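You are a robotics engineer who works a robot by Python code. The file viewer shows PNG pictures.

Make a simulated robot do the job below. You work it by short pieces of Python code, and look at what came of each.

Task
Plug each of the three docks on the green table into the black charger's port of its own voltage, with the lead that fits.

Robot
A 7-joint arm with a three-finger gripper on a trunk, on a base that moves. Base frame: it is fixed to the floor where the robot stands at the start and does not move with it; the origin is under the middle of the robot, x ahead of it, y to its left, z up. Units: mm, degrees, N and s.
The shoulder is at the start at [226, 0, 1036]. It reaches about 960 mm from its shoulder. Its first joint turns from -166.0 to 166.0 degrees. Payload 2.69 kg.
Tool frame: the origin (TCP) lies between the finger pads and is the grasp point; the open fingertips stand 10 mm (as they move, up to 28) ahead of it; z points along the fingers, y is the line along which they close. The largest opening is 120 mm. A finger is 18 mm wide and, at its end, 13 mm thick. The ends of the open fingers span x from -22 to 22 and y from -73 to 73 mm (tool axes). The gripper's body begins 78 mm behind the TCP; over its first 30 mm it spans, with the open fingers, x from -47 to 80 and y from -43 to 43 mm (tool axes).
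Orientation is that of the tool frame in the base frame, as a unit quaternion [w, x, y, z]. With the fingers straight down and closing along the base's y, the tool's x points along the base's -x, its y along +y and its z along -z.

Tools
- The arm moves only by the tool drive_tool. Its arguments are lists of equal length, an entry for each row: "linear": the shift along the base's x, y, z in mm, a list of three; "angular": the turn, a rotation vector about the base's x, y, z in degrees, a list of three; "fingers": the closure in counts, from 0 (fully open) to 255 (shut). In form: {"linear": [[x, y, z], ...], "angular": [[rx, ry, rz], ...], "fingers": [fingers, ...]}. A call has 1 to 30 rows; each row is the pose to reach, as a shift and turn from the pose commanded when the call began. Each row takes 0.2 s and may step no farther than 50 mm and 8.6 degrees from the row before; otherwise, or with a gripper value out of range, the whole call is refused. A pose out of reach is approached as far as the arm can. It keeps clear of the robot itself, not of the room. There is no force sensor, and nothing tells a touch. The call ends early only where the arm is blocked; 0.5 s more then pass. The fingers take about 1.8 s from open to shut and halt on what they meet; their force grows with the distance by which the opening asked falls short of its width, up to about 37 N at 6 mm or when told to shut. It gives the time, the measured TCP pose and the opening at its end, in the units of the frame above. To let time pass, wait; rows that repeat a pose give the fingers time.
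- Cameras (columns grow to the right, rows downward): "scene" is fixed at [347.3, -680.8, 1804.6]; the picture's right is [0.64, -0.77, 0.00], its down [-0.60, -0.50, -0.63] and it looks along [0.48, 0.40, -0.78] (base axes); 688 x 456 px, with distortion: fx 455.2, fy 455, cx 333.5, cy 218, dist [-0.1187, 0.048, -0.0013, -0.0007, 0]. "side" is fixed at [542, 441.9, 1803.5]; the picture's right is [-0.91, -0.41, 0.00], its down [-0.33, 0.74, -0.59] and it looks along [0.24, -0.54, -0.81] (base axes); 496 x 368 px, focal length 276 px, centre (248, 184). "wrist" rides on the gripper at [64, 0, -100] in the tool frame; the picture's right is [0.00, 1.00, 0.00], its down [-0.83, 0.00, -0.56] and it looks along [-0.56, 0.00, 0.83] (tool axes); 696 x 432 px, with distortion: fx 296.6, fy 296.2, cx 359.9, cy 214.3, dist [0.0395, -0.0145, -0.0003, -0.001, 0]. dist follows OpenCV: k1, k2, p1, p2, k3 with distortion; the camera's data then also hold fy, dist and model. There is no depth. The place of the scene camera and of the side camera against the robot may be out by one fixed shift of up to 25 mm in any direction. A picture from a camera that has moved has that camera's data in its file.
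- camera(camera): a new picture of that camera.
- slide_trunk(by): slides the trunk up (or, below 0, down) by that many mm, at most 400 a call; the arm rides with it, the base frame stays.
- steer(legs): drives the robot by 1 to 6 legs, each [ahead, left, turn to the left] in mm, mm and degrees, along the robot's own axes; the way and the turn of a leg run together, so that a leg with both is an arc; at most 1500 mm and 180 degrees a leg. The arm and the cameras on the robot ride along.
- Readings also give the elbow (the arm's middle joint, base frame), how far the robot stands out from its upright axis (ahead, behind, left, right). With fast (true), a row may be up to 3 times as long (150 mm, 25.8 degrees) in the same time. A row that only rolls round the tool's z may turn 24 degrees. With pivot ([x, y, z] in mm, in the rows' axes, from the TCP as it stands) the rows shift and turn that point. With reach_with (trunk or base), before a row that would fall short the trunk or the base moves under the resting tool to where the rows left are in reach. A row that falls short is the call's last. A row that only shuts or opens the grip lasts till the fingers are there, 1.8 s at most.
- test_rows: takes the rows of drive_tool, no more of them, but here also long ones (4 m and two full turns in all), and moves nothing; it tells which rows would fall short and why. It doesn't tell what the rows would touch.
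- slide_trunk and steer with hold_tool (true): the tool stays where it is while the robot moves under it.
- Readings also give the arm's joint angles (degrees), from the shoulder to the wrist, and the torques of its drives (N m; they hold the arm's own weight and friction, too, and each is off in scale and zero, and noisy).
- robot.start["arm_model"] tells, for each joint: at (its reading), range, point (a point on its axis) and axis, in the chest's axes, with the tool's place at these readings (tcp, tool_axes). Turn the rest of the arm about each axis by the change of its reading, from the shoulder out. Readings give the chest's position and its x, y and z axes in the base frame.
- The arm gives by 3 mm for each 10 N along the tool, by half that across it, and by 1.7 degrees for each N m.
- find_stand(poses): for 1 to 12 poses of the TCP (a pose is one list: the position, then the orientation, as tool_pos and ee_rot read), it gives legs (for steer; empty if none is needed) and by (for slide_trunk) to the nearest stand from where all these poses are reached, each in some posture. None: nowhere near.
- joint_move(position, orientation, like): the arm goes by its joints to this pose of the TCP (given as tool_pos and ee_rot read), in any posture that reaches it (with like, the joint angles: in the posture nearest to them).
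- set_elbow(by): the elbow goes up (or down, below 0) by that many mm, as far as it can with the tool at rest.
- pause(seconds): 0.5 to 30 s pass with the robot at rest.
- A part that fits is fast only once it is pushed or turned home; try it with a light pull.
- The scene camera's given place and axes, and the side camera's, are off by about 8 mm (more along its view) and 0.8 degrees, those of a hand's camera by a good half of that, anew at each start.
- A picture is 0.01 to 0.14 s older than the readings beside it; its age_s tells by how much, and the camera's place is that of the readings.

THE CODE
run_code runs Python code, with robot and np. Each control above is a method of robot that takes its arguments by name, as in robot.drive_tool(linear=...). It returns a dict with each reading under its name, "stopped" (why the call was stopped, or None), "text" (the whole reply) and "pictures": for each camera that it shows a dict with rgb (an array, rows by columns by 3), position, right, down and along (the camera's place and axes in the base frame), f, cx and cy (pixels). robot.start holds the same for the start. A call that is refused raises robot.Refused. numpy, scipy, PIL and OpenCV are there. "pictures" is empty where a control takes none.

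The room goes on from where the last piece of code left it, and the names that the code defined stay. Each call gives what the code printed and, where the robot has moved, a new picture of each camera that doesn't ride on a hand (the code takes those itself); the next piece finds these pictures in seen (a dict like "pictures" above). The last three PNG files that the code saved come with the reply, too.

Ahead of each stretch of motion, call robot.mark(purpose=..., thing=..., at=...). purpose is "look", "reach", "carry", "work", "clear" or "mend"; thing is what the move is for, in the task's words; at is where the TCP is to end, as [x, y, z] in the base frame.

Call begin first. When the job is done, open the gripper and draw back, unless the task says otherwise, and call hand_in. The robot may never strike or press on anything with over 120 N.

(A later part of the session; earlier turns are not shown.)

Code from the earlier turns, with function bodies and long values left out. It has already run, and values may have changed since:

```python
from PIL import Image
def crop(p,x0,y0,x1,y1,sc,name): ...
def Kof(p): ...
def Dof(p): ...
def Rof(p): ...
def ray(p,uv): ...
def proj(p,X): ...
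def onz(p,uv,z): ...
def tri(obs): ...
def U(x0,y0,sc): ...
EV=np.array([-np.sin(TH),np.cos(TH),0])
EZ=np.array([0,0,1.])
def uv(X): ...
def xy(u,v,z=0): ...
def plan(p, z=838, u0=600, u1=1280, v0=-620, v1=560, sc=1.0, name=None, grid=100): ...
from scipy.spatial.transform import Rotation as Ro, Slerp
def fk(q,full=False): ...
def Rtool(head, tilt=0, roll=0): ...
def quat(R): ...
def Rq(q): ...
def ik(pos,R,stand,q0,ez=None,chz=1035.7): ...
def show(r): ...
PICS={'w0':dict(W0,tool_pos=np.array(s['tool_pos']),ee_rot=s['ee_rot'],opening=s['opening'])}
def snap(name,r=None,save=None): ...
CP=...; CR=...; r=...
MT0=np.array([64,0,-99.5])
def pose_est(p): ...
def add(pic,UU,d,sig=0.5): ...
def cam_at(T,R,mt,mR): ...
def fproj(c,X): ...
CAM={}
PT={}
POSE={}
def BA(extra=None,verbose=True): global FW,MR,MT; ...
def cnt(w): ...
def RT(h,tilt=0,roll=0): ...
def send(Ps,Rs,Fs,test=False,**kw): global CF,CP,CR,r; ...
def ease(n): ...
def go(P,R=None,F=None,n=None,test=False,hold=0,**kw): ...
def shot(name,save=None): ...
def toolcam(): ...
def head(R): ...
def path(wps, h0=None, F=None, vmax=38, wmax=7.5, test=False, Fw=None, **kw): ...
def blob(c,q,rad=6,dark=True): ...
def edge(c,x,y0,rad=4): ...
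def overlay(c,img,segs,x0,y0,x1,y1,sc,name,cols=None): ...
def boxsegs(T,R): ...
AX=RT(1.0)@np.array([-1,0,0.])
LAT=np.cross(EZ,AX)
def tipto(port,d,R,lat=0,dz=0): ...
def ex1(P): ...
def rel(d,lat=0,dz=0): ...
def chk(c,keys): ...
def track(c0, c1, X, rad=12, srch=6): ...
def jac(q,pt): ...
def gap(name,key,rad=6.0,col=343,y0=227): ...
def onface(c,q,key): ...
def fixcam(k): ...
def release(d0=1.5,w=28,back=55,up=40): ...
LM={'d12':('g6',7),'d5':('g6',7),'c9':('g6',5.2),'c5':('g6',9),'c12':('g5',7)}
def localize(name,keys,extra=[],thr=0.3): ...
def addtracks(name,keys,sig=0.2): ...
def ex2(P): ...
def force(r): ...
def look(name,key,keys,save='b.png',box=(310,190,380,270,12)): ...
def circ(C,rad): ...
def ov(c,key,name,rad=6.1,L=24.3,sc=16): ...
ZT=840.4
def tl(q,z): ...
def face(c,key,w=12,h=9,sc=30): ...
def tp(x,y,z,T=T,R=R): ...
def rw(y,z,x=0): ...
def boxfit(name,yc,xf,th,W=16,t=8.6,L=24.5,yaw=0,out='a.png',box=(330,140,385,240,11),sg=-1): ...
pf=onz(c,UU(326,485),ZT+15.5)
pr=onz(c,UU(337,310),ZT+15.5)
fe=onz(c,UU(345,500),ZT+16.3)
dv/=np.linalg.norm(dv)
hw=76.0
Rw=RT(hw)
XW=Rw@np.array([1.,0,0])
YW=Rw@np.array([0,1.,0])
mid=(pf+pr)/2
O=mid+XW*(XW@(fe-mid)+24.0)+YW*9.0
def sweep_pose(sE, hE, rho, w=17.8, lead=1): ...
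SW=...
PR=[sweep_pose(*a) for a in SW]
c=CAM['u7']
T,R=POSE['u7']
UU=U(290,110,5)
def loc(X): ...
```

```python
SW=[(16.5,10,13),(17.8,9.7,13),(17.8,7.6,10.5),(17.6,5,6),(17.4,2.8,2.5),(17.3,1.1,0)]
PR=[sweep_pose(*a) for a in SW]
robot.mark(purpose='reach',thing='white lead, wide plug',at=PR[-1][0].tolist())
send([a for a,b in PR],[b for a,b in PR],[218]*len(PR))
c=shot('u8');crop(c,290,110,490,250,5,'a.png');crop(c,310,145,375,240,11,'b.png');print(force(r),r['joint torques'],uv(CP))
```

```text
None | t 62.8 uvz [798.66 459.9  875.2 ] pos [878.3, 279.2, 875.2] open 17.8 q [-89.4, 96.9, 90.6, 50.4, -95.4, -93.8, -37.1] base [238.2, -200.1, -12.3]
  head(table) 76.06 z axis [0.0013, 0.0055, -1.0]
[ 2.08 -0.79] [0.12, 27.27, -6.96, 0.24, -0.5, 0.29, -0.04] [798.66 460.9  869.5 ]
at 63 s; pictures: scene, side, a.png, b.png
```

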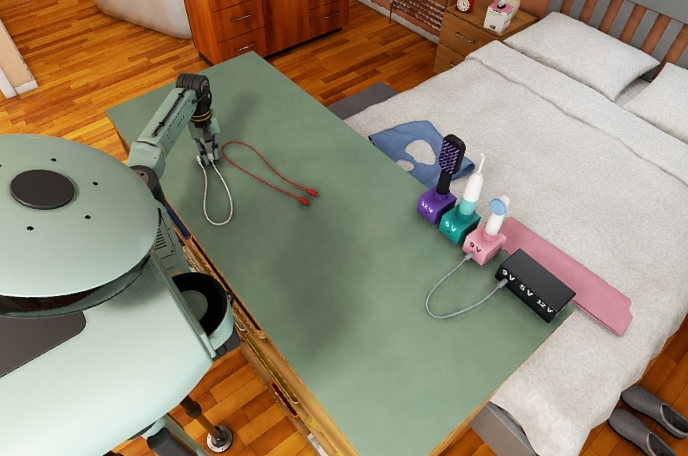

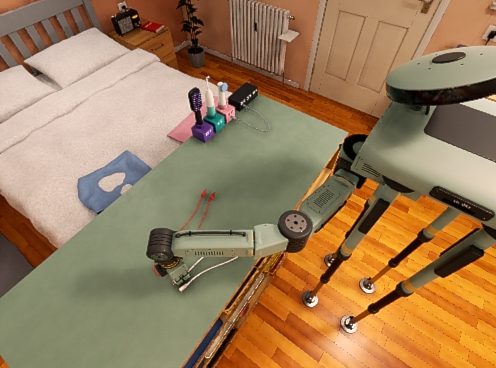

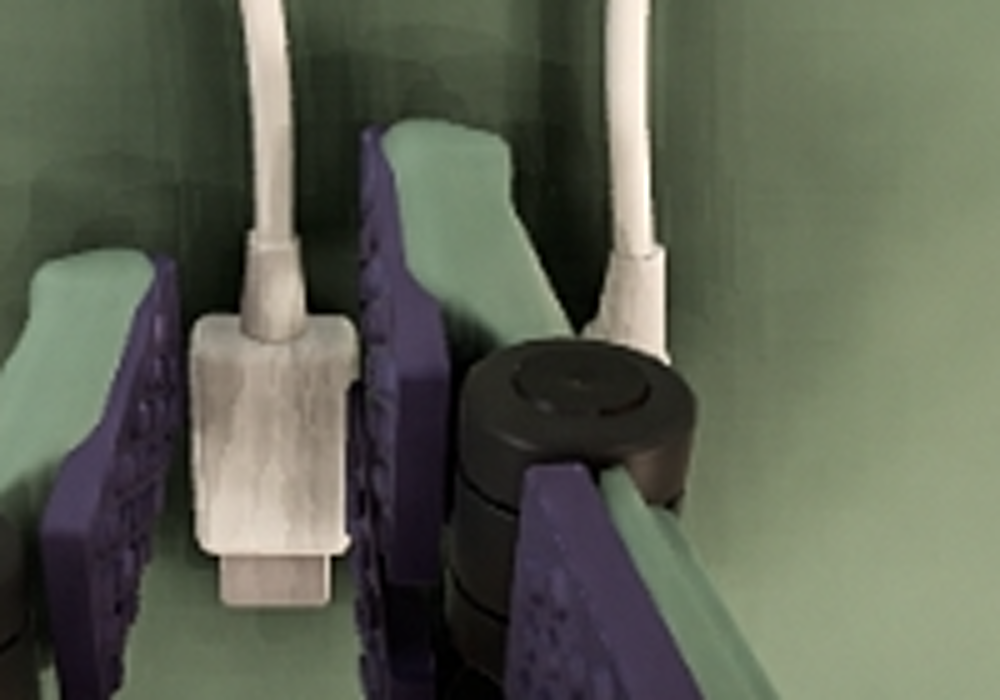

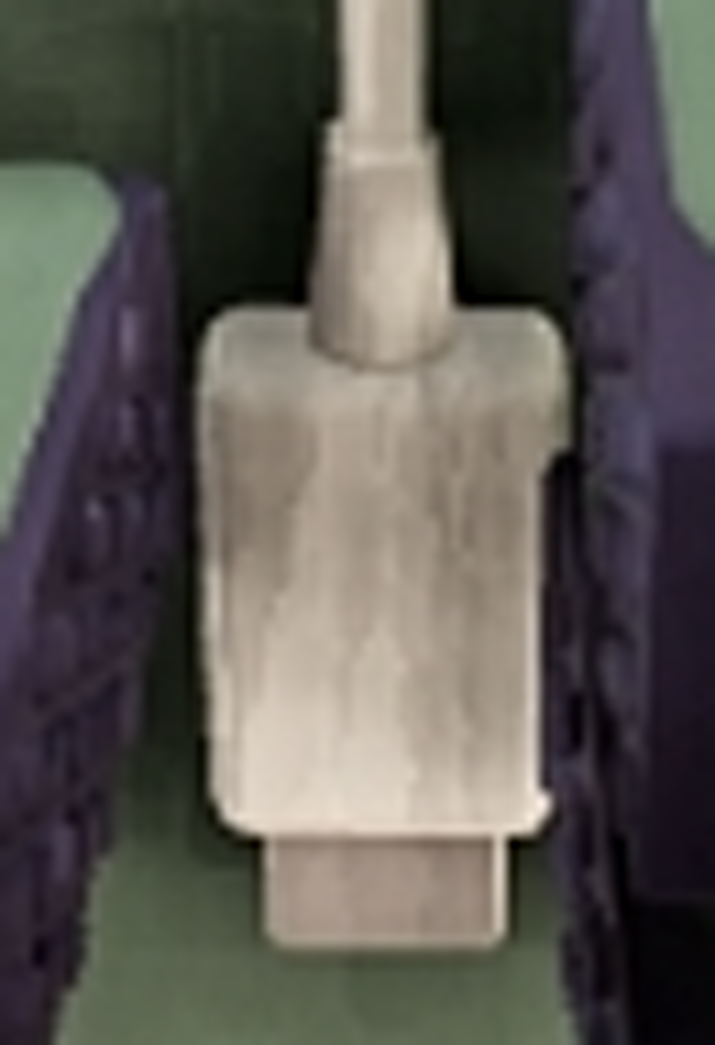

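```python
send([rw(0.3,5.2),rw(0.9,6.6),rw(1.2,6.4)],[Rw]*3,[218]*3)
c=shot('u9');crop(c,310,145,375,240,11,'b.png');print(force(r),r['joint torques'],uv(CP))
```

```text
None | t 63.7 uvz [797.7  461.94 876.1 ] pos [877.8, 281.4, 876.1] open 17.3 q [-89.3, 96.9, 90.3, 49.8, -95.5, -94.2, -36.7] base [238.3, -200.1, -12.3]
  head(table) 76.06 z axis [0.0028, -0.0006, -1.0]
[-0.14 -0.26] [-0.42, 34.29, -8.94, -1.38, -0.03, -0.07, 0.05] [797.5  461.19 875.9 ]
at 64 s; pictures: scene, side, b.png
```

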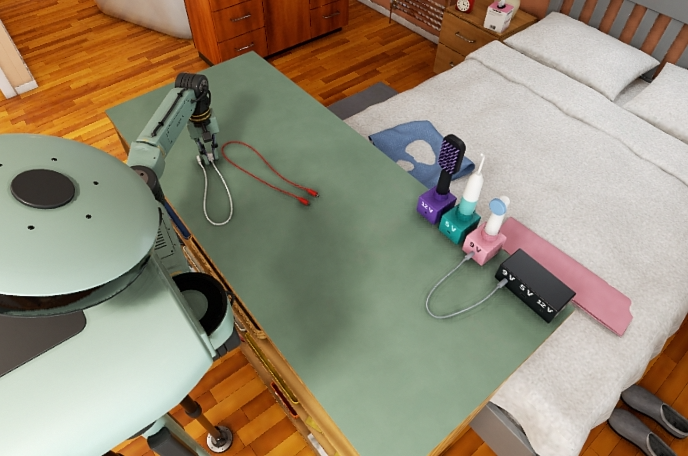

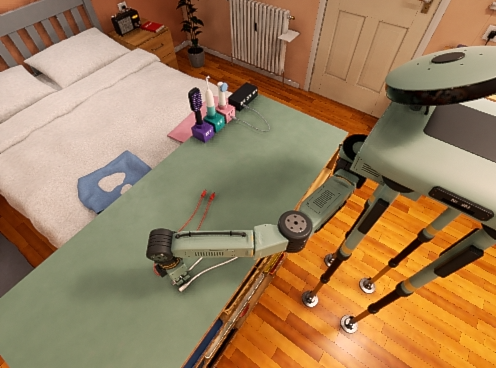

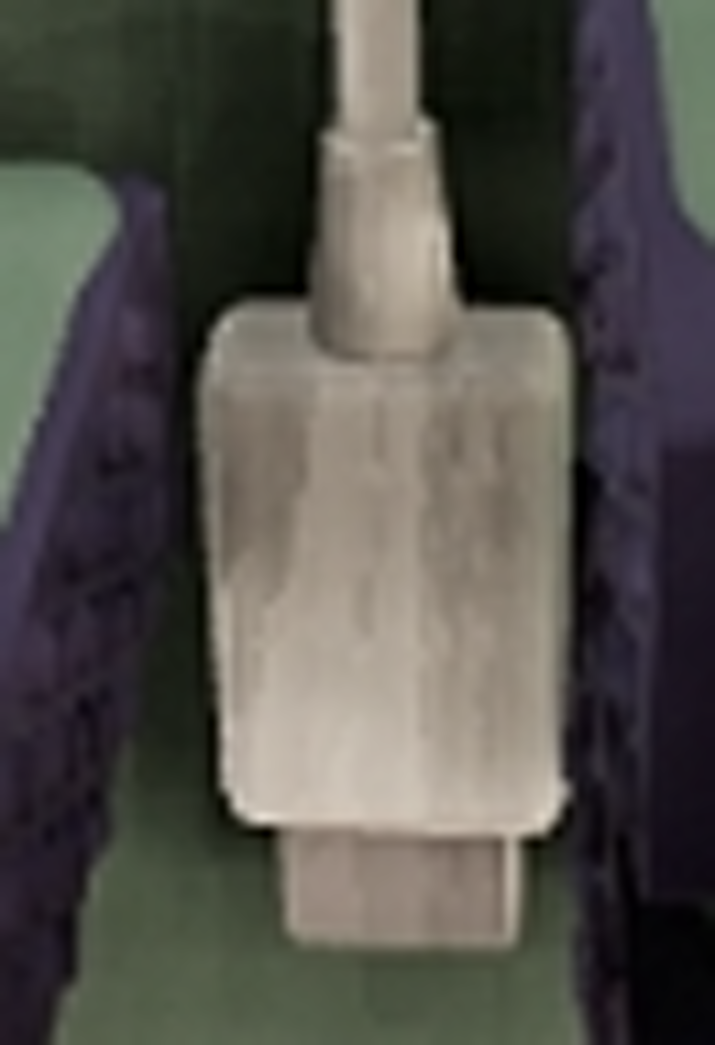

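```python
SW=[(18.7,8.7,4),(19.3,9.3,8),(20.0,9.3,8),(20.6,9.1,8)]
PR=[sweep_pose(*a) for a in SW]
send([a for a,b in PR],[b for a,b in PR],[218]*len(PR))
c=shot('u10');crop(c,310,145,375,240,11,'b.png');print(force(r),r['joint torques'],uv(CP))
```

```text
None | t 65.1 uvz [799.74 460.13 876.5 ] pos [879.4, 279.2, 876.5] open 17.3 q [-84.7, 98.0, 93.6, 46.3, -92.1, -97.6, -36.9] base [238.3, -200.1, -12.3]
  head(table) 76.08 z axis [-0.1211, 0.0586, -0.9909]
[-1.82  1.54] [-2.15, 33.0, -6.83, -1.39, 0.6, -0.12, 0.0] [799.16 460.78 875.99]
at 65 s; pictures: scene, side, b.png
```

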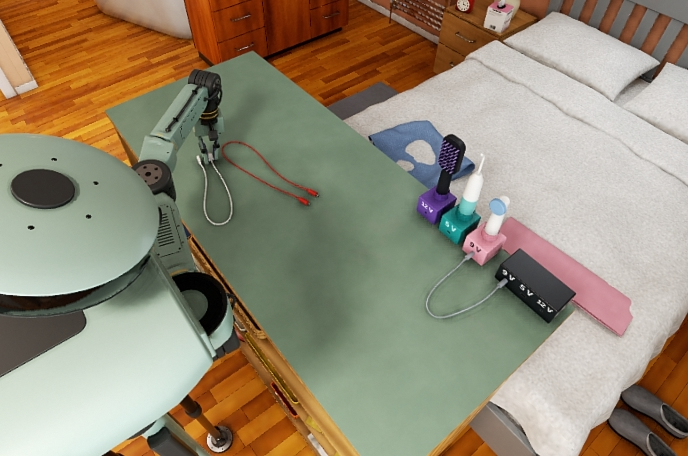

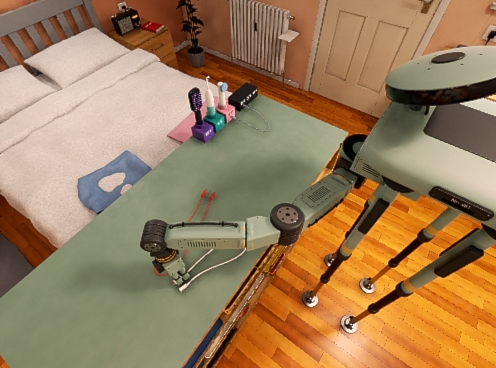

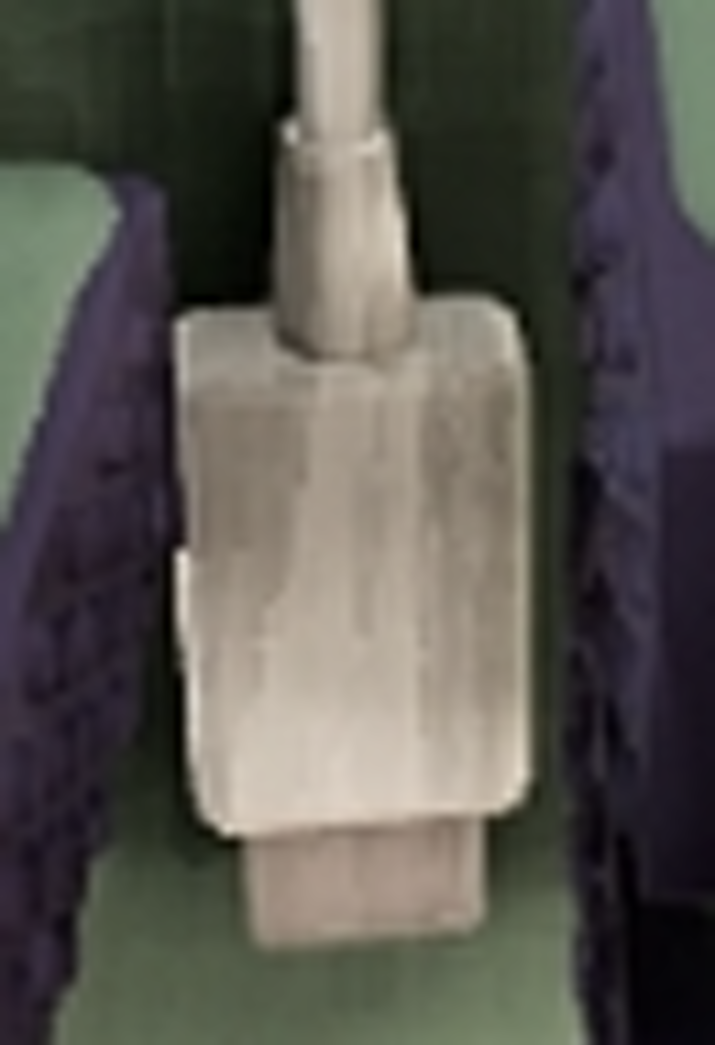

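```python
SW=[(19.6,10,8),(18.0,9.6,9),(17.9,8.0,10),(19.4,7.9,10),(21.0,7.9,10),(21.3,6.2,9),(21.5,4.4,6.5)]
PR=[sweep_pose(*a) for a in SW]
send([a for a,b in PR],[b for a,b in PR],[218]*len(PR))
c=shot('u11');crop(c,310,145,375,240,11,'b.png');print(force(r),r['joint torques'],uv(CP))
```

```text
None | t 66.9 uvz [799.48 461.3  875.2 ] pos [879.4, 280.4, 875.2] open 17.3 q [-85.7, 97.5, 92.6, 47.2, -92.1, -96.9, -36.9] base [238.3, -200.2, -12.3]
  head(table) 75.75 z axis [-0.0953, 0.0515, -0.9941]
[-1.81  3.45] [-2.16, 29.49, -6.06, -1.56, 0.98, 0.19, -0.07] [797.61 461.16 871.61]
at 67 s; pictures: scene, side, b.png
```

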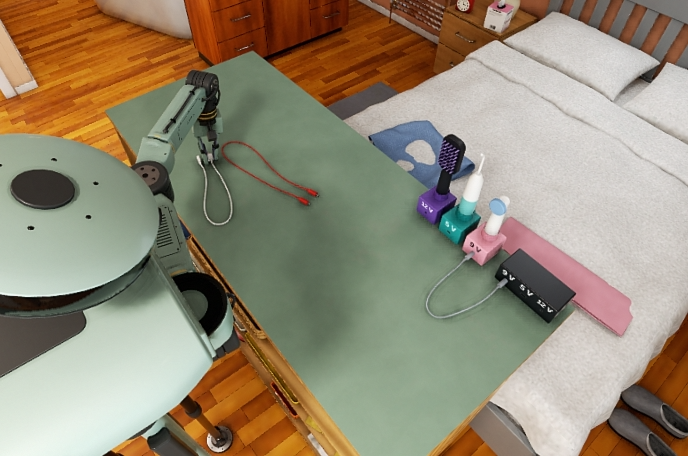

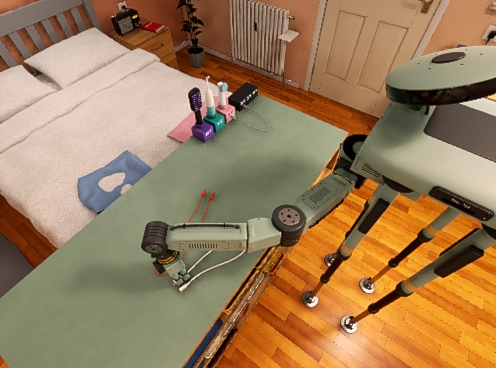

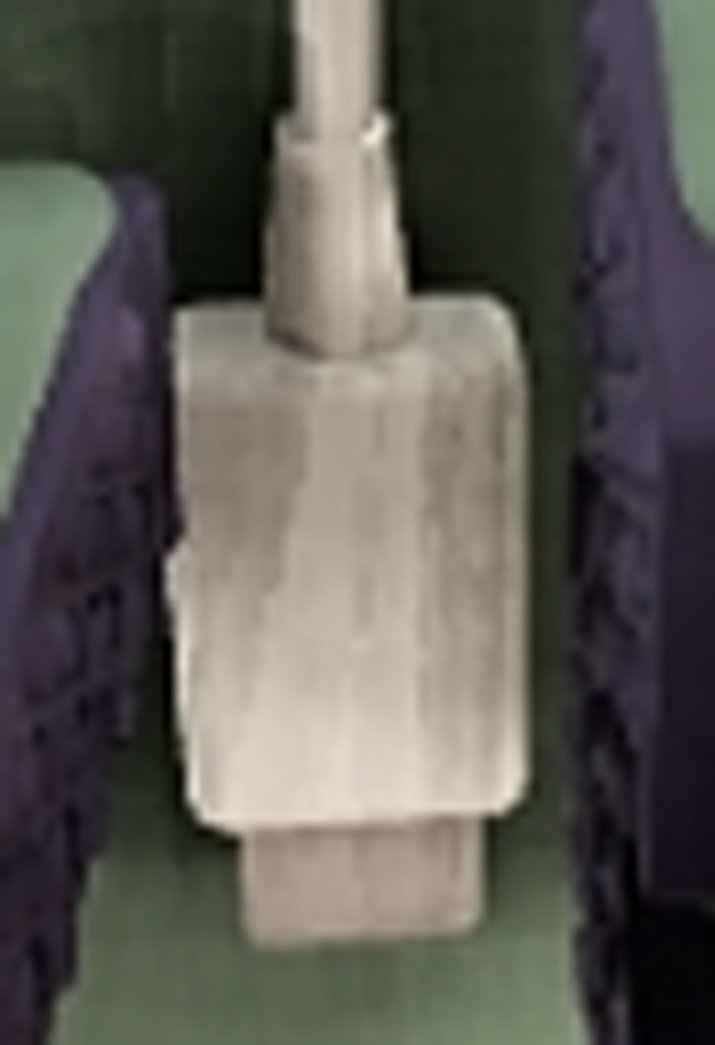

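```python
p=PICS['u11'];pp={k:v for k,v in p.items() if k not in('CP','CR')};T,R=pose_est(pp)
ctr=T+R@onz(toolcam(),U(310,145,11)(352,600),27.5);print('plug centre',loc(ctr),'thumb',loc(T+R@[0,-8.8,28]),'E',loc(T+R@[0,8.8,28]))
O=O+YW*(loc(ctr)[1]-8.2)   # s=0: the plug's near side
robot.mark(purpose='mend',thing='white lead, wide plug: thumb landed on its edge',at=sweep_pose(14,8.4,10)[0].tolist())
SW=[((18.2,8.5,5,17.6),218),((14.6,8.3,5,13.8),226),((14.3,8.3,5,13.8),226),((14.2,9.8,4,13.8),226),((14.0,9.8,4,17.6),218),((14.0,9.8,4,17.6),218),((14.0,8.8,8,17.6),218),((14.2,8.3,11,17.6),218)]
PR=[sweep_pose(*a) for a,f in SW]
send([a for a,b in PR],[b for a,b in PR],[f for a,f in SW])
c=shot('u12');crop(c,310,145,375,240,11,'b.png');print(force(r),r['joint torques'],uv(CP))
```

```text
plug centre [-11.68   9.33   7.64] thumb [0.22 1.86 6.27] E [ 0.13 19.35  8.19]
None | t 68.8 uvz [806.63 458.56 874.1 ] pos [885.8, 276.2, 874.1] open 16.7 q [-81.4, 99.3, 97.5, 43.0, -93.0, -98.5, -36.2] base [238.3, -200.1, -12.3]
  head(table) 75.71 z axis [-0.1728, 0.0828, -0.9815]
[-1.83  0.24] [-1.32, 35.12, -7.22, -1.24, 0.34, -0.33, 0.02] [805.51 459.19 874.51]
at 69 s; pictures: scene, side, b.png
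```

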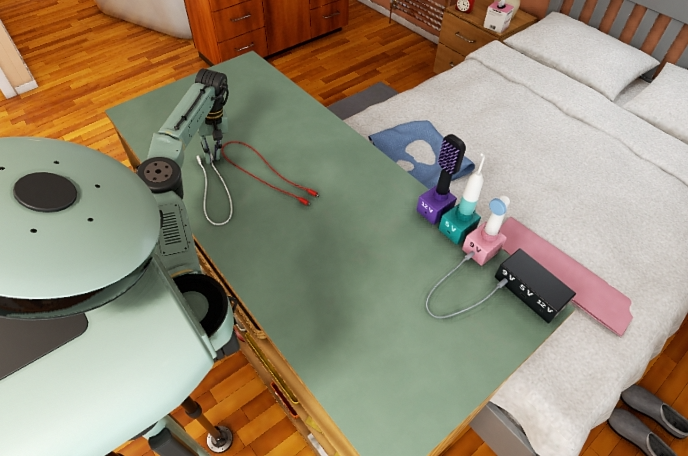

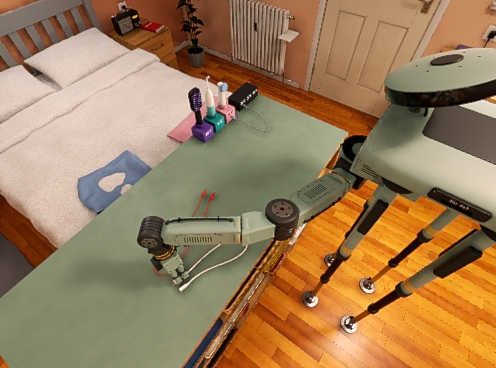

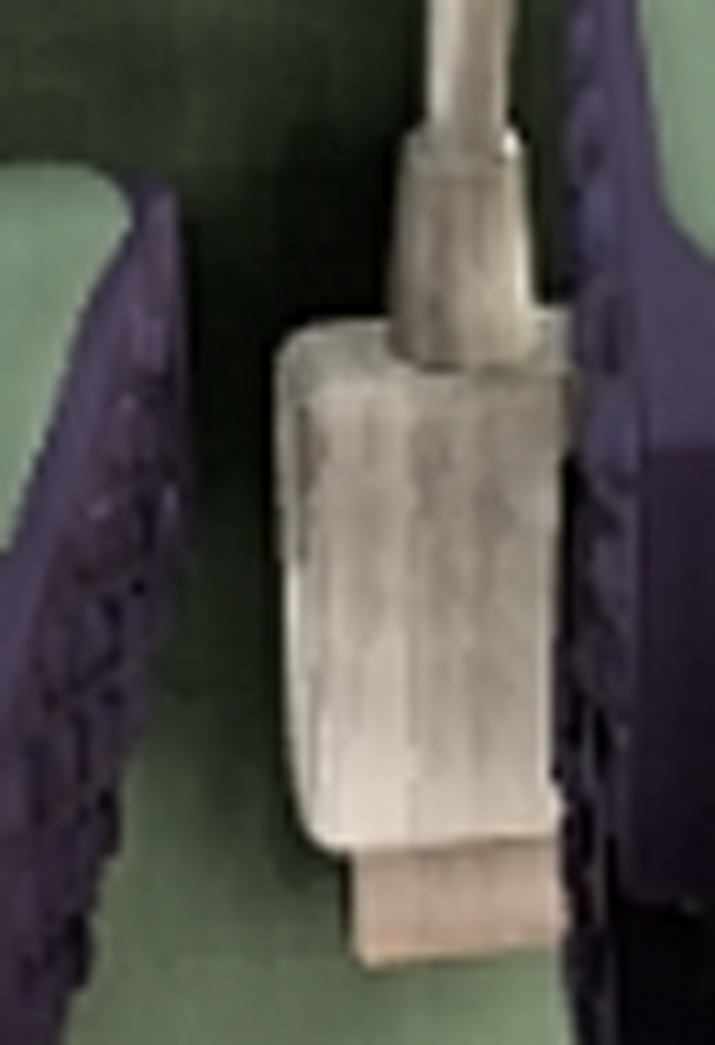

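```python
SW=[((13.4,8.3,11,17.6),210),((13.4,8.3,11,17.6),210),((14.2,8.3,11,17.6),218),((15.5,8.3,11,17.6),218),((17.5,8.3,11,17.6),218),((19,8.3,11,17.6),218),((20,8.2,11,17.6),218)]
PR=[sweep_pose(*a) for a,f in SW]
robot.mark(purpose='reach',thing='white lead, wide plug',at=sweep_pose(20.3,0.5,0,17.6)[0].tolist())
send([a for a,b in PR],[b for a,b in PR],[f for a,f in SW])
c=shot('u13');crop(c,310,145,375,240,11,'b.png');print(force(r),r['joint torques'],uv(CP))
```

```text
None | t 70.7 uvz [801.25 461.18 875.6 ] pos [881.1, 279.9, 875.6] open 18.2 q [-82.2, 99.3, 97.2, 43.7, -92.9, -98.5, -36.0] base [238.3, -200.1, -12.3]
  head(table) 75.87 z axis [-0.1719, 0.0809, -0.9818]
[-1.59  0.48] [-0.78, 35.32, -7.35, -1.69, 0.35, -0.24, 0.06] [799.88 460.6  874.41]
at 71 s; pictures: scene, side, b.png
```

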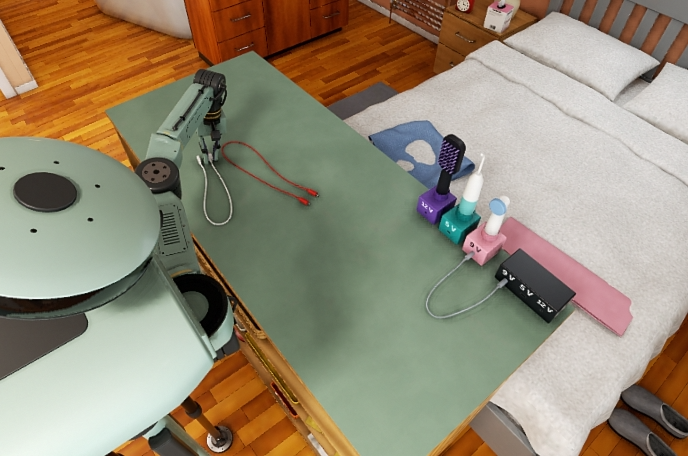

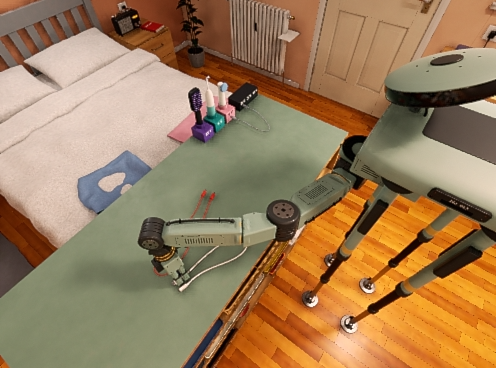

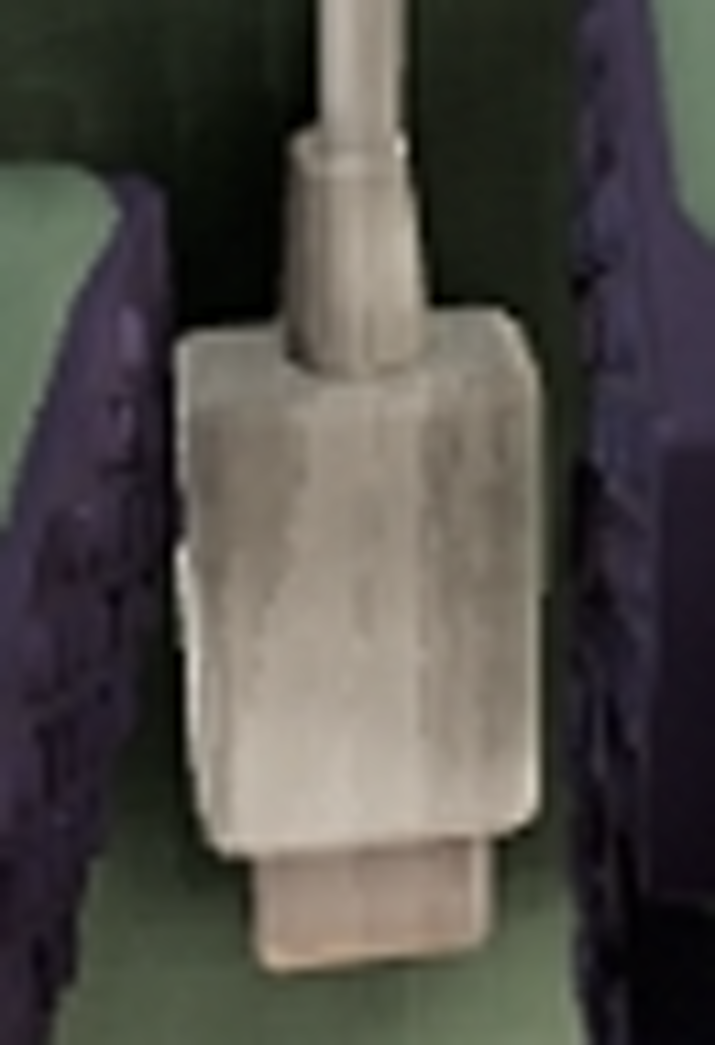

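```python
SW=[(20.1,6.2,9.5,17.6),(20.15,4.0,6.5,17.6),(20.1,2.0,3,17.6),(19.8,0.3,0,17.6)]
PR=[sweep_pose(*a) for a in SW]
send([a for a,b in PR],[b for a,b in PR],[218]*4)
c=shot('u14');crop(c,310,145,375,240,11,'a.png');print(force(r),r['joint torques'],uv(CP))
if abs(r['tool_pos'][2]-CP[2])<2.2 and r['joint torques'][1]>31.5:
    send([CP]*3,[CR]*3,[240,255,255])
    c=shot('u15');crop(c,310,145,375,240,11,'b.png');print(force(r),r['joint torques'],uv(CP))
```

```text
None | t 71.8 uvz [794.02 461.95 868.3 ] pos [874.2, 282.2, 868.3] open 18.2 q [-89.7, 97.2, 91.5, 50.4, -96.2, -93.5, -36.6] base [238.3, -200.1, -12.3]
  head(table) 75.90 z axis [-0.0032, 0.0051, -1.0]
[ 0.13 -0.59] [-0.97, 34.42, -9.24, -0.92, -0.14, -0.07, 0.03] [795.05 461.8  868.7 ]
None | t 73.2 uvz [794.37 461.72 868.1 ] pos [874.5, 281.9, 868.1] open 17.4 q [-89.8, 97.2, 91.4, 50.4, -96.3, -93.5, -36.5] base [238.3, -200.1, -12.3]
  head(table) 75.80 z axis [0.0006, 0.0028, -1.0]
[-0.3 -0.3] [-1.39, 35.17, -9.04, -0.72, -0.01, -0.11, 0.03] [795.05 461.8  868.7 ]
at 73 s; pictures: scene, side, a.png, b.png
```

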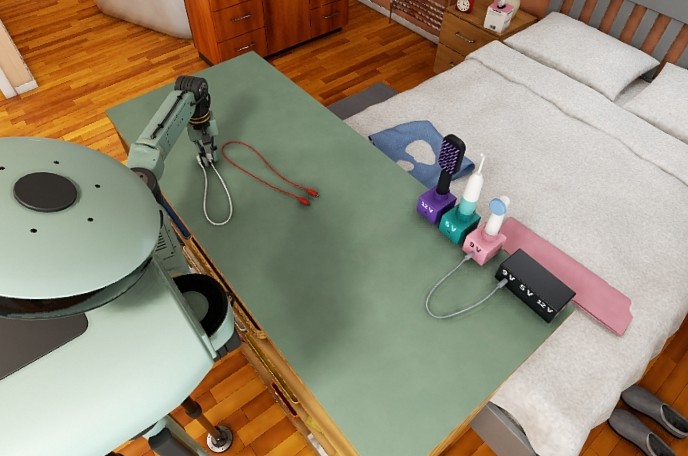

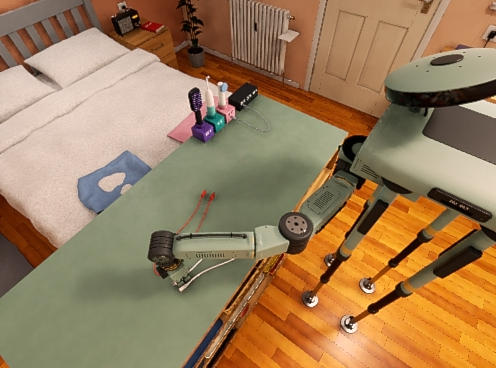

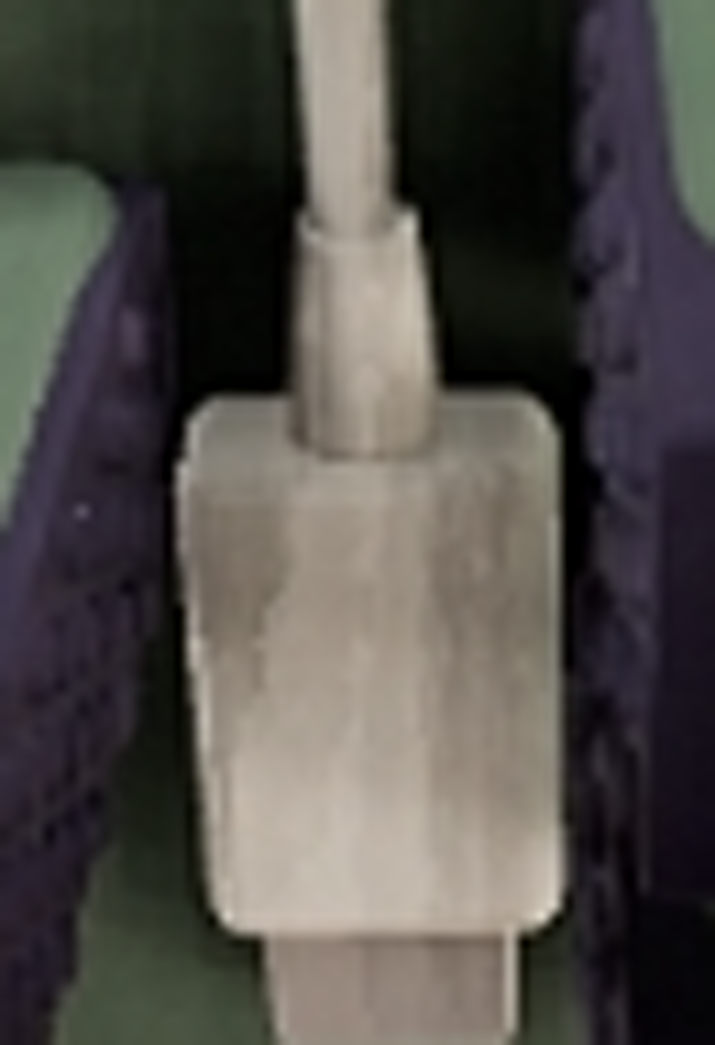

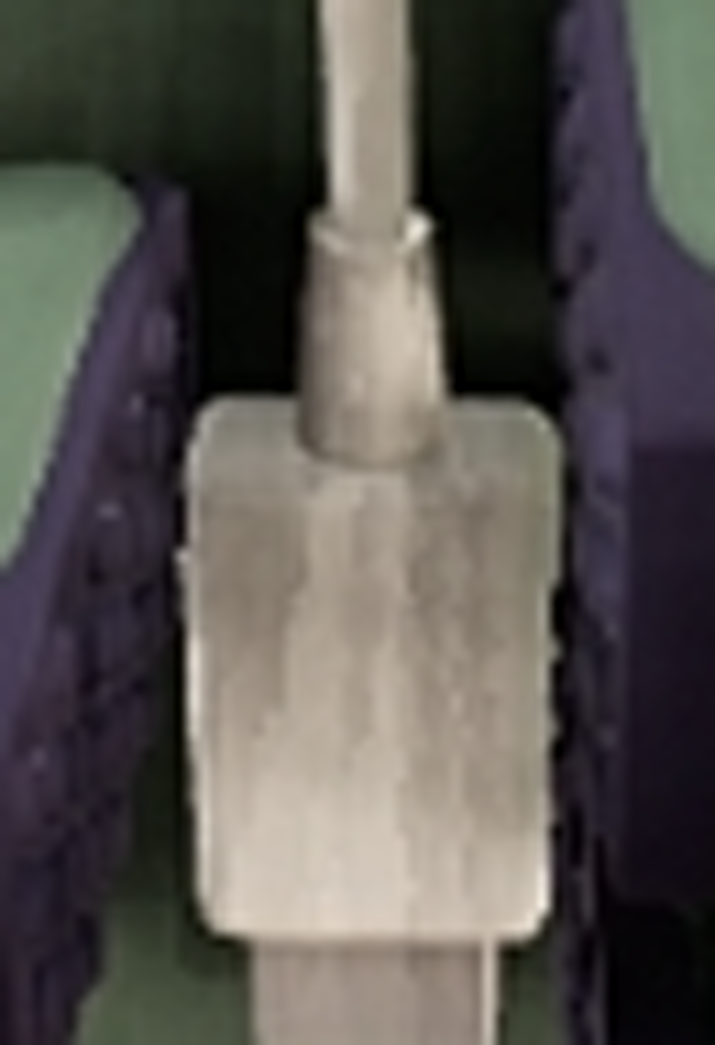

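```python
c=CAM['u15'];crop(c,310,160,380,255,11,'a.png');T15=POSE['u15'][0];print('grasp z',T15[2])
wp=[(797,452,898,75),(812,380,915,62),(830,250,915,45)]
robot.mark(purpose='carry',thing="white lead, wide plug, to the charger's 5 V port",at=xy(1128,-429,886.5).tolist())
path(wp)
c=shot('u16');crop(c,310,160,380,255,11,'b.png')
```

```text
grasp z 868.4557930045754
rows 9
None | t 75.4 uvz [830.12 248.96 914.4 ] pos [864.1, 66.4, 914.4] open 17.4 q [-100.6, 101.5, 83.6, 97.4, -102.3, -94.6, -43.0] base [238.3, -200.1, -12.3]
  head(table) 45.07 z axis [0.005, -0.0027, -1.0]
at 75 s; pictures: scene, side, a.png, b.png
```

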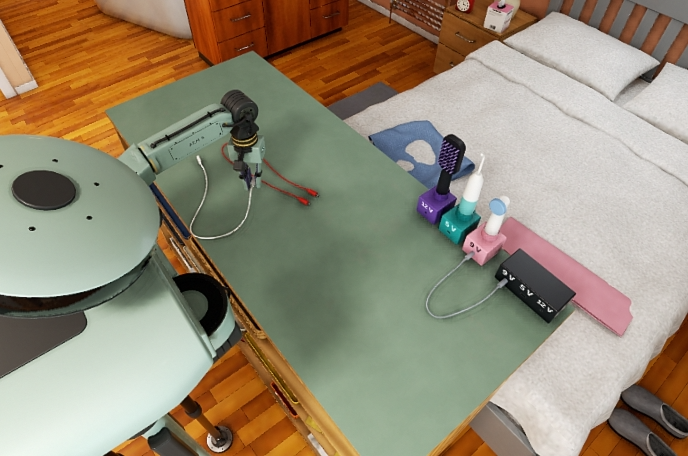

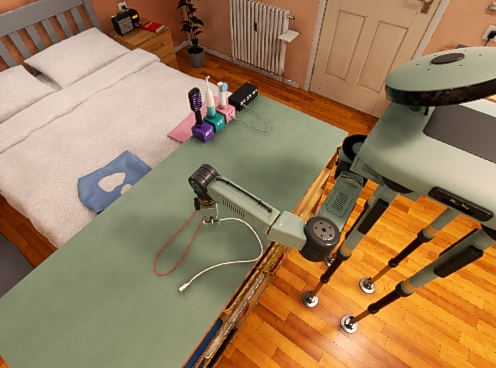

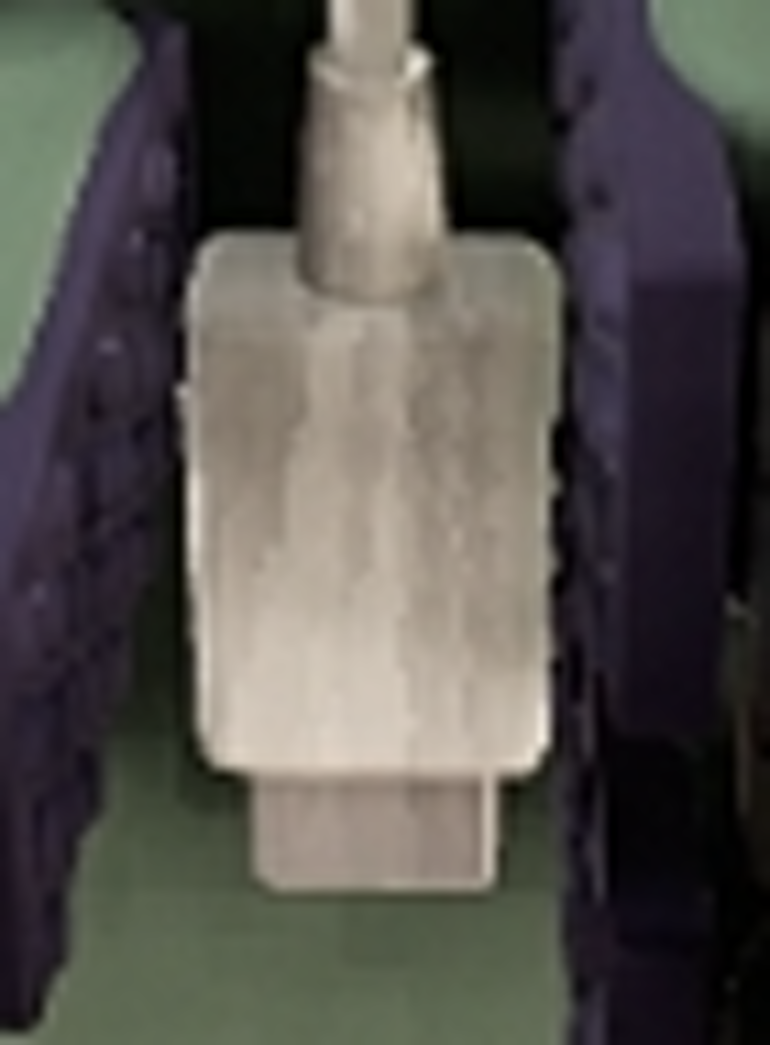

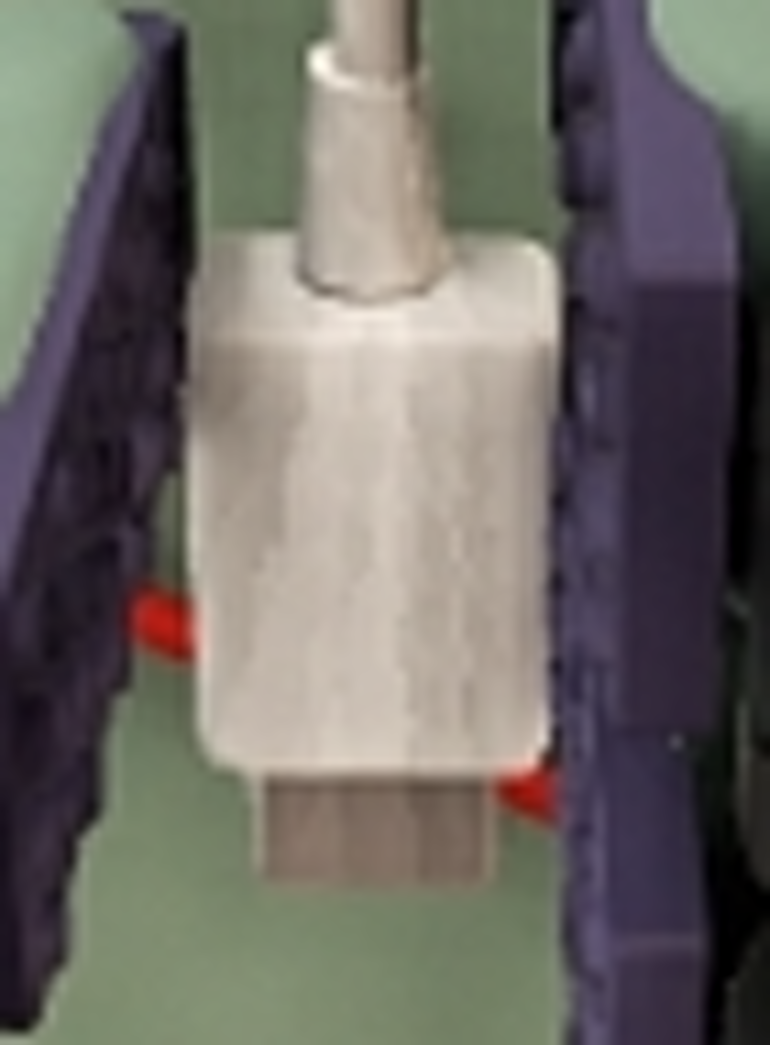

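```python
a_=plan(fixcam('SC'),z=843,u0=560,u1=1260,v0=-560,v1=560,sc=1)
b_=plan(fixcam('SD'),z=843,u0=560,u1=1260,v0=-560,v1=560,sc=1)
Image.fromarray(np.vstack([a_,b_])).save('a.png')
```

```text
at 75 s; pictures: a.png
```

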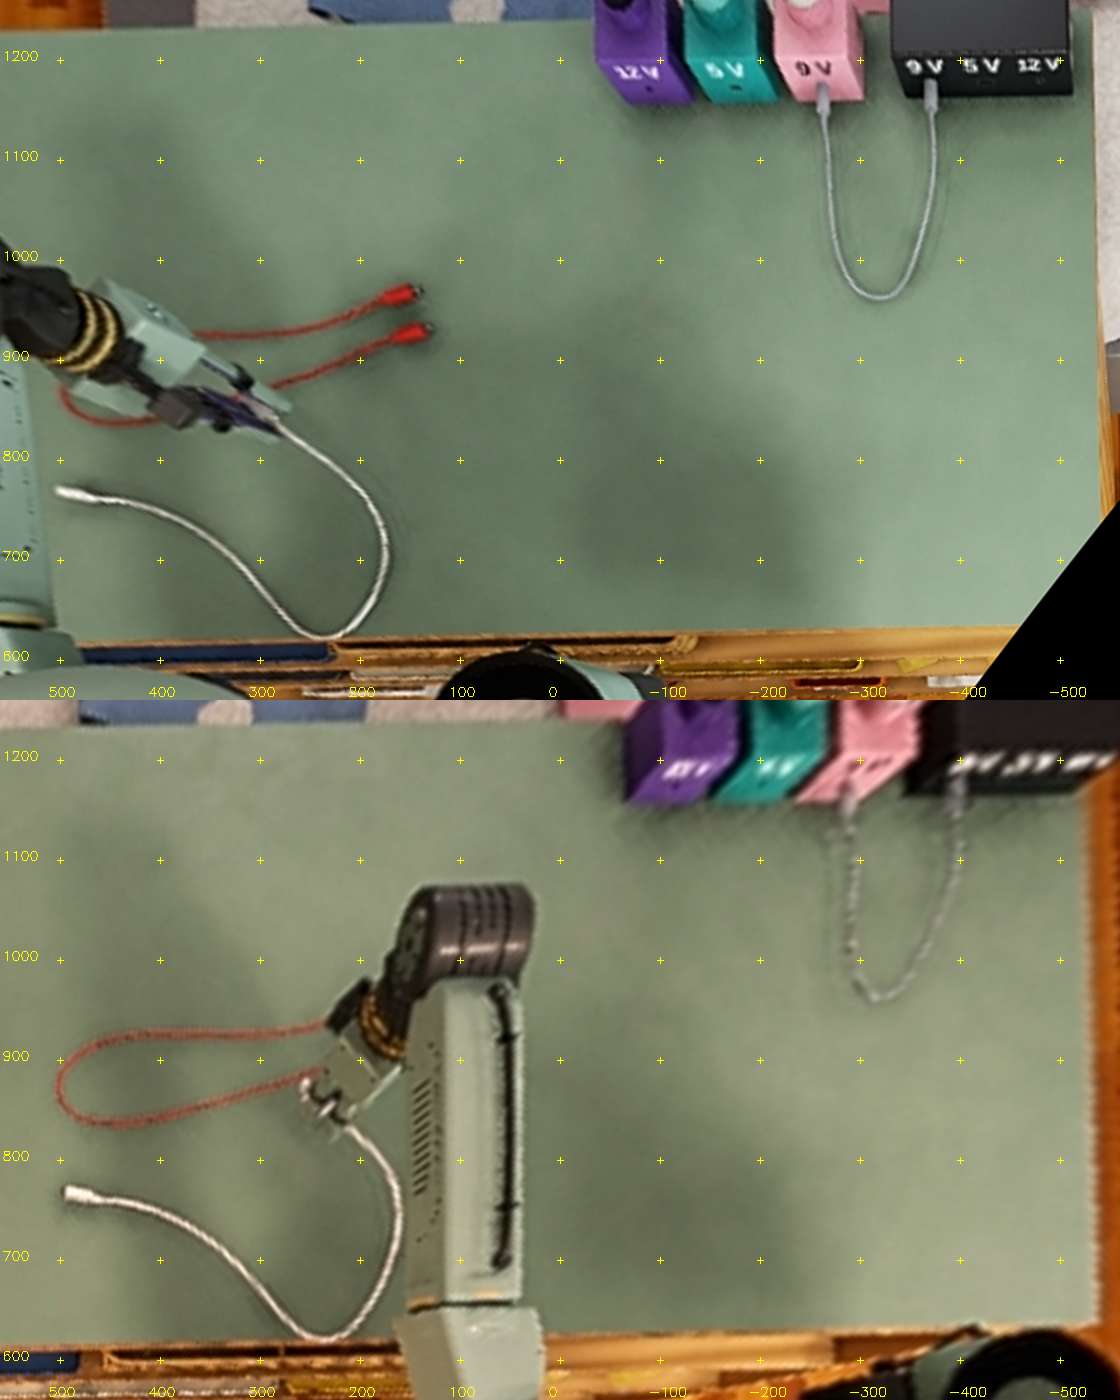

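```python
ct=toolcam();UU=U(310,160,11);zc=T15[2]-844.65
for n,q,z in [('tipL',(253,884),zc-2.25),('tipR',(497,884),zc-2.25),('body front',(374,774),zc-4.2),('rear top',(374,340),zc-4.2),('rear bot',(374,232),zc+4.2),('relief end',(372,62),zc),('bodyL rear',(187,350),zc-3),('bodyR rear',(561,350),zc-3),('bodyL front',(198,730),zc-3),('bodyR front',(553,730),zc-3)]:
    print(n,onz(ct,UU(*q),z))
robot.mark(purpose='carry',thing="white lead, wide plug, to the charger's 5 V port",at=xy(1128,-429,886.5).tolist())
r=robot.steer(legs=[[0,-130,0]]);show(r);print(r['chest position'],r['chest axes'])
p=snap('u17',r);T,R=pose_est(p);print(uv(T),head(R),'expected',uv(CP-130*EV))
ca=np.array(r['chest axes']);dh=np.degrees(np.arctan2(ca[0,1],ca[0,0]))+12.25;print(dh)
```

```text
tipL [-34.29  -6.14  21.56]
tipR [-34.1    5.94  21.56]
body front [-25.94   0.03  19.61]
rear top [-2.31  0.33 19.61]
rear bot [-1.38 -0.02 28.01]
relief end [ 8.91  0.21 23.81]
bodyL rear [-3.63 -7.97 20.81]
bodyR rear [-3.34  8.51 20.81]
bodyL front [-24.35  -8.37  20.81]
bodyR front [-24.08   8.53  20.81]
None | t 77.3 uvz [829.42 123.53 914.5 ] pos [836.7, -56.0, 914.5] open 17.4 q [-100.6, 101.4, 83.6, 97.3, -102.3, -94.6, -43.0] base [212.2, -331.1, -12.2]
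  head(table) 45.29 z axis [0.0025, -0.0013, -1.0]
[334.5, -356.8, 1037.1] [[0.9772, -0.2125, 0.0], [0.2125, 0.9772, 0.0003], [-0.0001, -0.0003, 1.0]]
[829.16 122.22 914.34] 45.21285471799138 expected [830. 120. 915.]
-0.018424985604507782
at 77 s; pictures: scene, side
```

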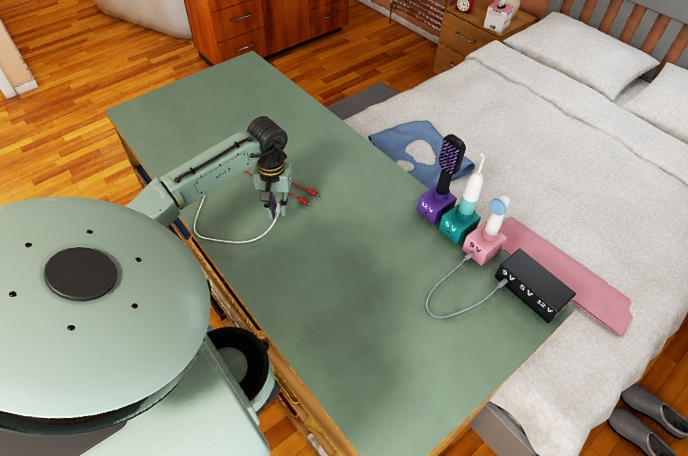

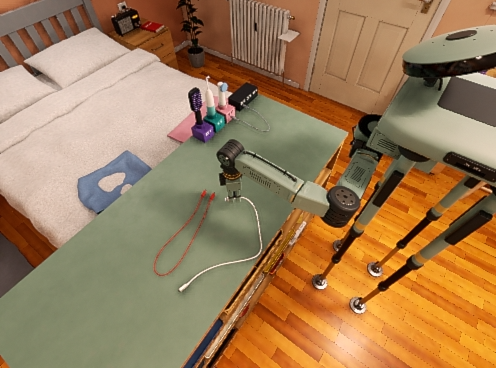

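```python
CP=xy(829.8,122.5,915)
tip=np.array([-34.2,-0.1,zc]);Rin=RT(1.7,0)
E=uv(tipto(PT['c5'],-5,Rin));E1=uv(tipto(PT['c5'],-40,Rin));print(E)
wp=[(850,-60,915,30),(895,-280,915,12),(985,-410,903,3),(*E1,1.7),(*E,1.7)]
path(wp,test=True)
path(wp,vmax=34)
c=shot('u18','a.png');crop(c,310,190,380,270,12,'b.png')
```

```text
[1124.42 -429.07  886.75]
rows 21
every row is in reach
rows 24
None | t 82.5 uvz [1124.78 -429.34  885.7 ] pos [1007.5, -659.1, 885.7] open 17.4 q [-19.2, 101.3, 93.4, 65.2, -101.8, -91.4, -47.8] base [212.1, -331.5, -12.2]
  head(table) 1.97 z axis [-0.0004, -0.004, -1.0]
at 83 s; pictures: scene, side, a.png, b.png
```

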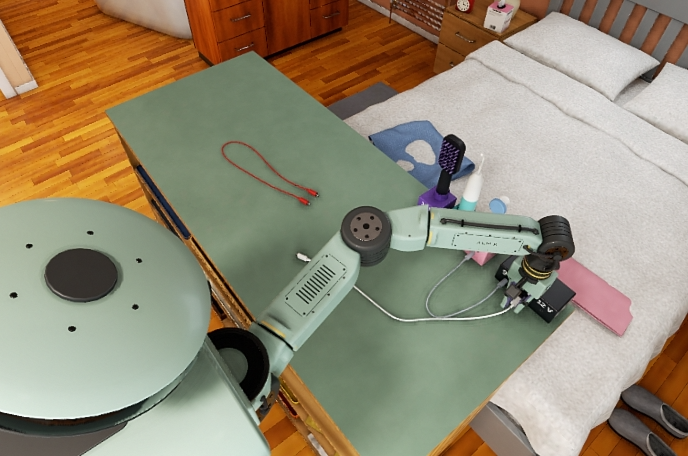

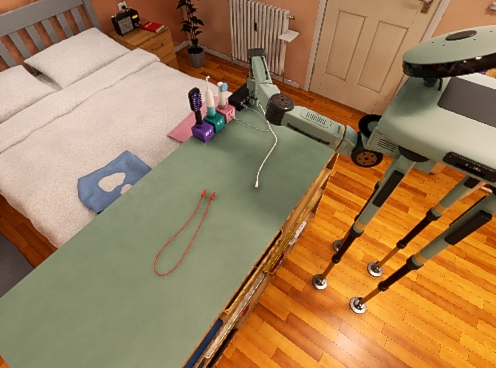

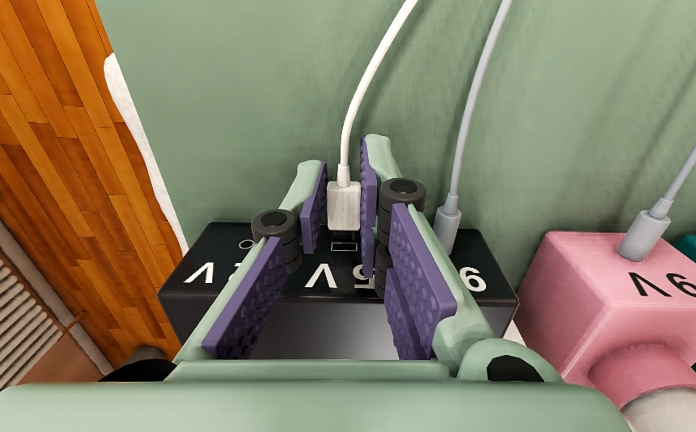

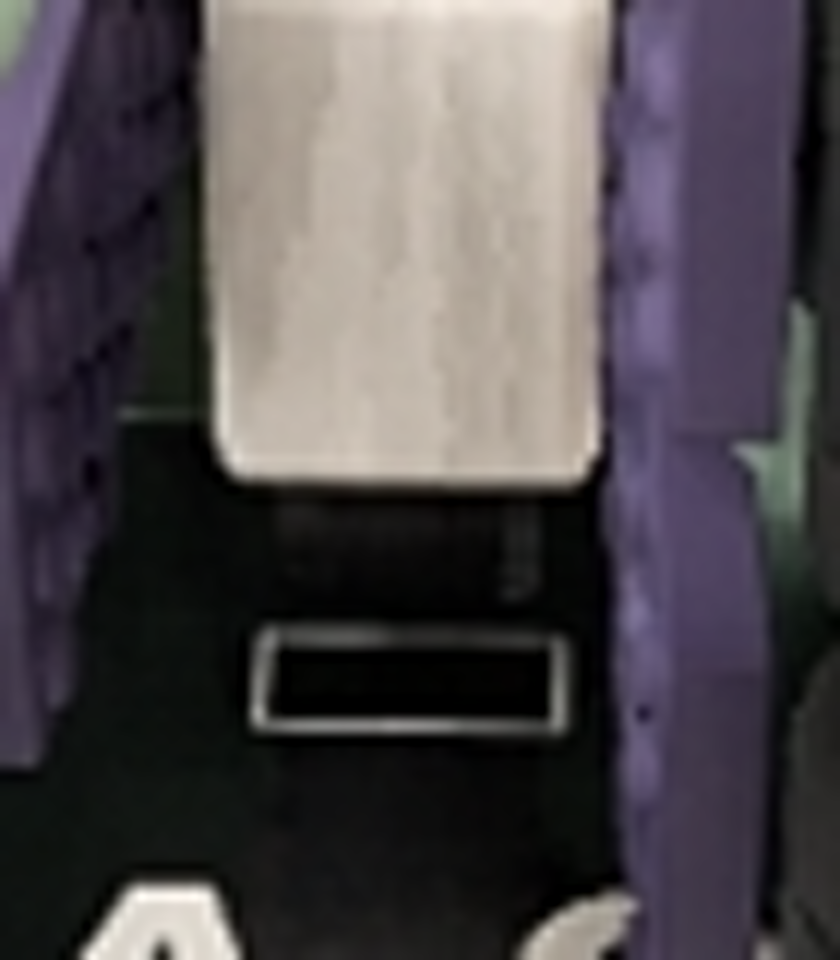

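```python
PT['tc12v']=onface(CAM['a8'],fproj(CAM['a8'],PT['tc12']-LAT*25),'c12');LM['tc12v']=('a8',8)
LM['c5']=('g6',7.5)
c=CAM['u18']
T,R=localize('u18',['tc12v','tc5v','t9a'],extra=[('c5',PT['c5'],U(310,190,12)(411,680))])
print('port-tip',np.array([AX,LAT,EZ])@(PT['c5']-T-R@tip),'pose-cmd',uv(T-CP),r['joint torques'])
print('readings',uv(PICS['u18']['tool_pos']),uv(PICS['u18']['position']-R@MT0))
c=CAM['u18']
def rect(C,a,b,w,h): return [C+i*a*w/2+j*b*h/2 for i,j in[(-1,-1),(-1,1),(1,1),(1,-1),(-1,-1)]]
overlay(c,(255*(c['rgb']/255.)**0.6).astype(np.uint8),[rect(PT['c5'],LAT,EZ,13.9,6.4),rect(T+R@tip,R[:,1],R[:,2],12,4.5)],320,220,368,260,20,'a.png')
```

```text
loc u18 [1123.79 -429.05  885.82] head 1.98 res {'tc12v': [0.0, 0.08], 'tc5v': [0.2, -0.12], 't9a': [0.02, -0.0], 'c5': [-0.25, 0.05]}
port-tip [ 5.61 -0.08  0.91] pose-cmd [-0.63  0.02 -0.94] [-1.3, 32.87, -10.29, -1.33, 0.07, -0.04, -0.08]
readings [1124.78 -429.34  885.7 ] [1123.72 -431.31  886.95]
at 83 s; pictures: a.png
```

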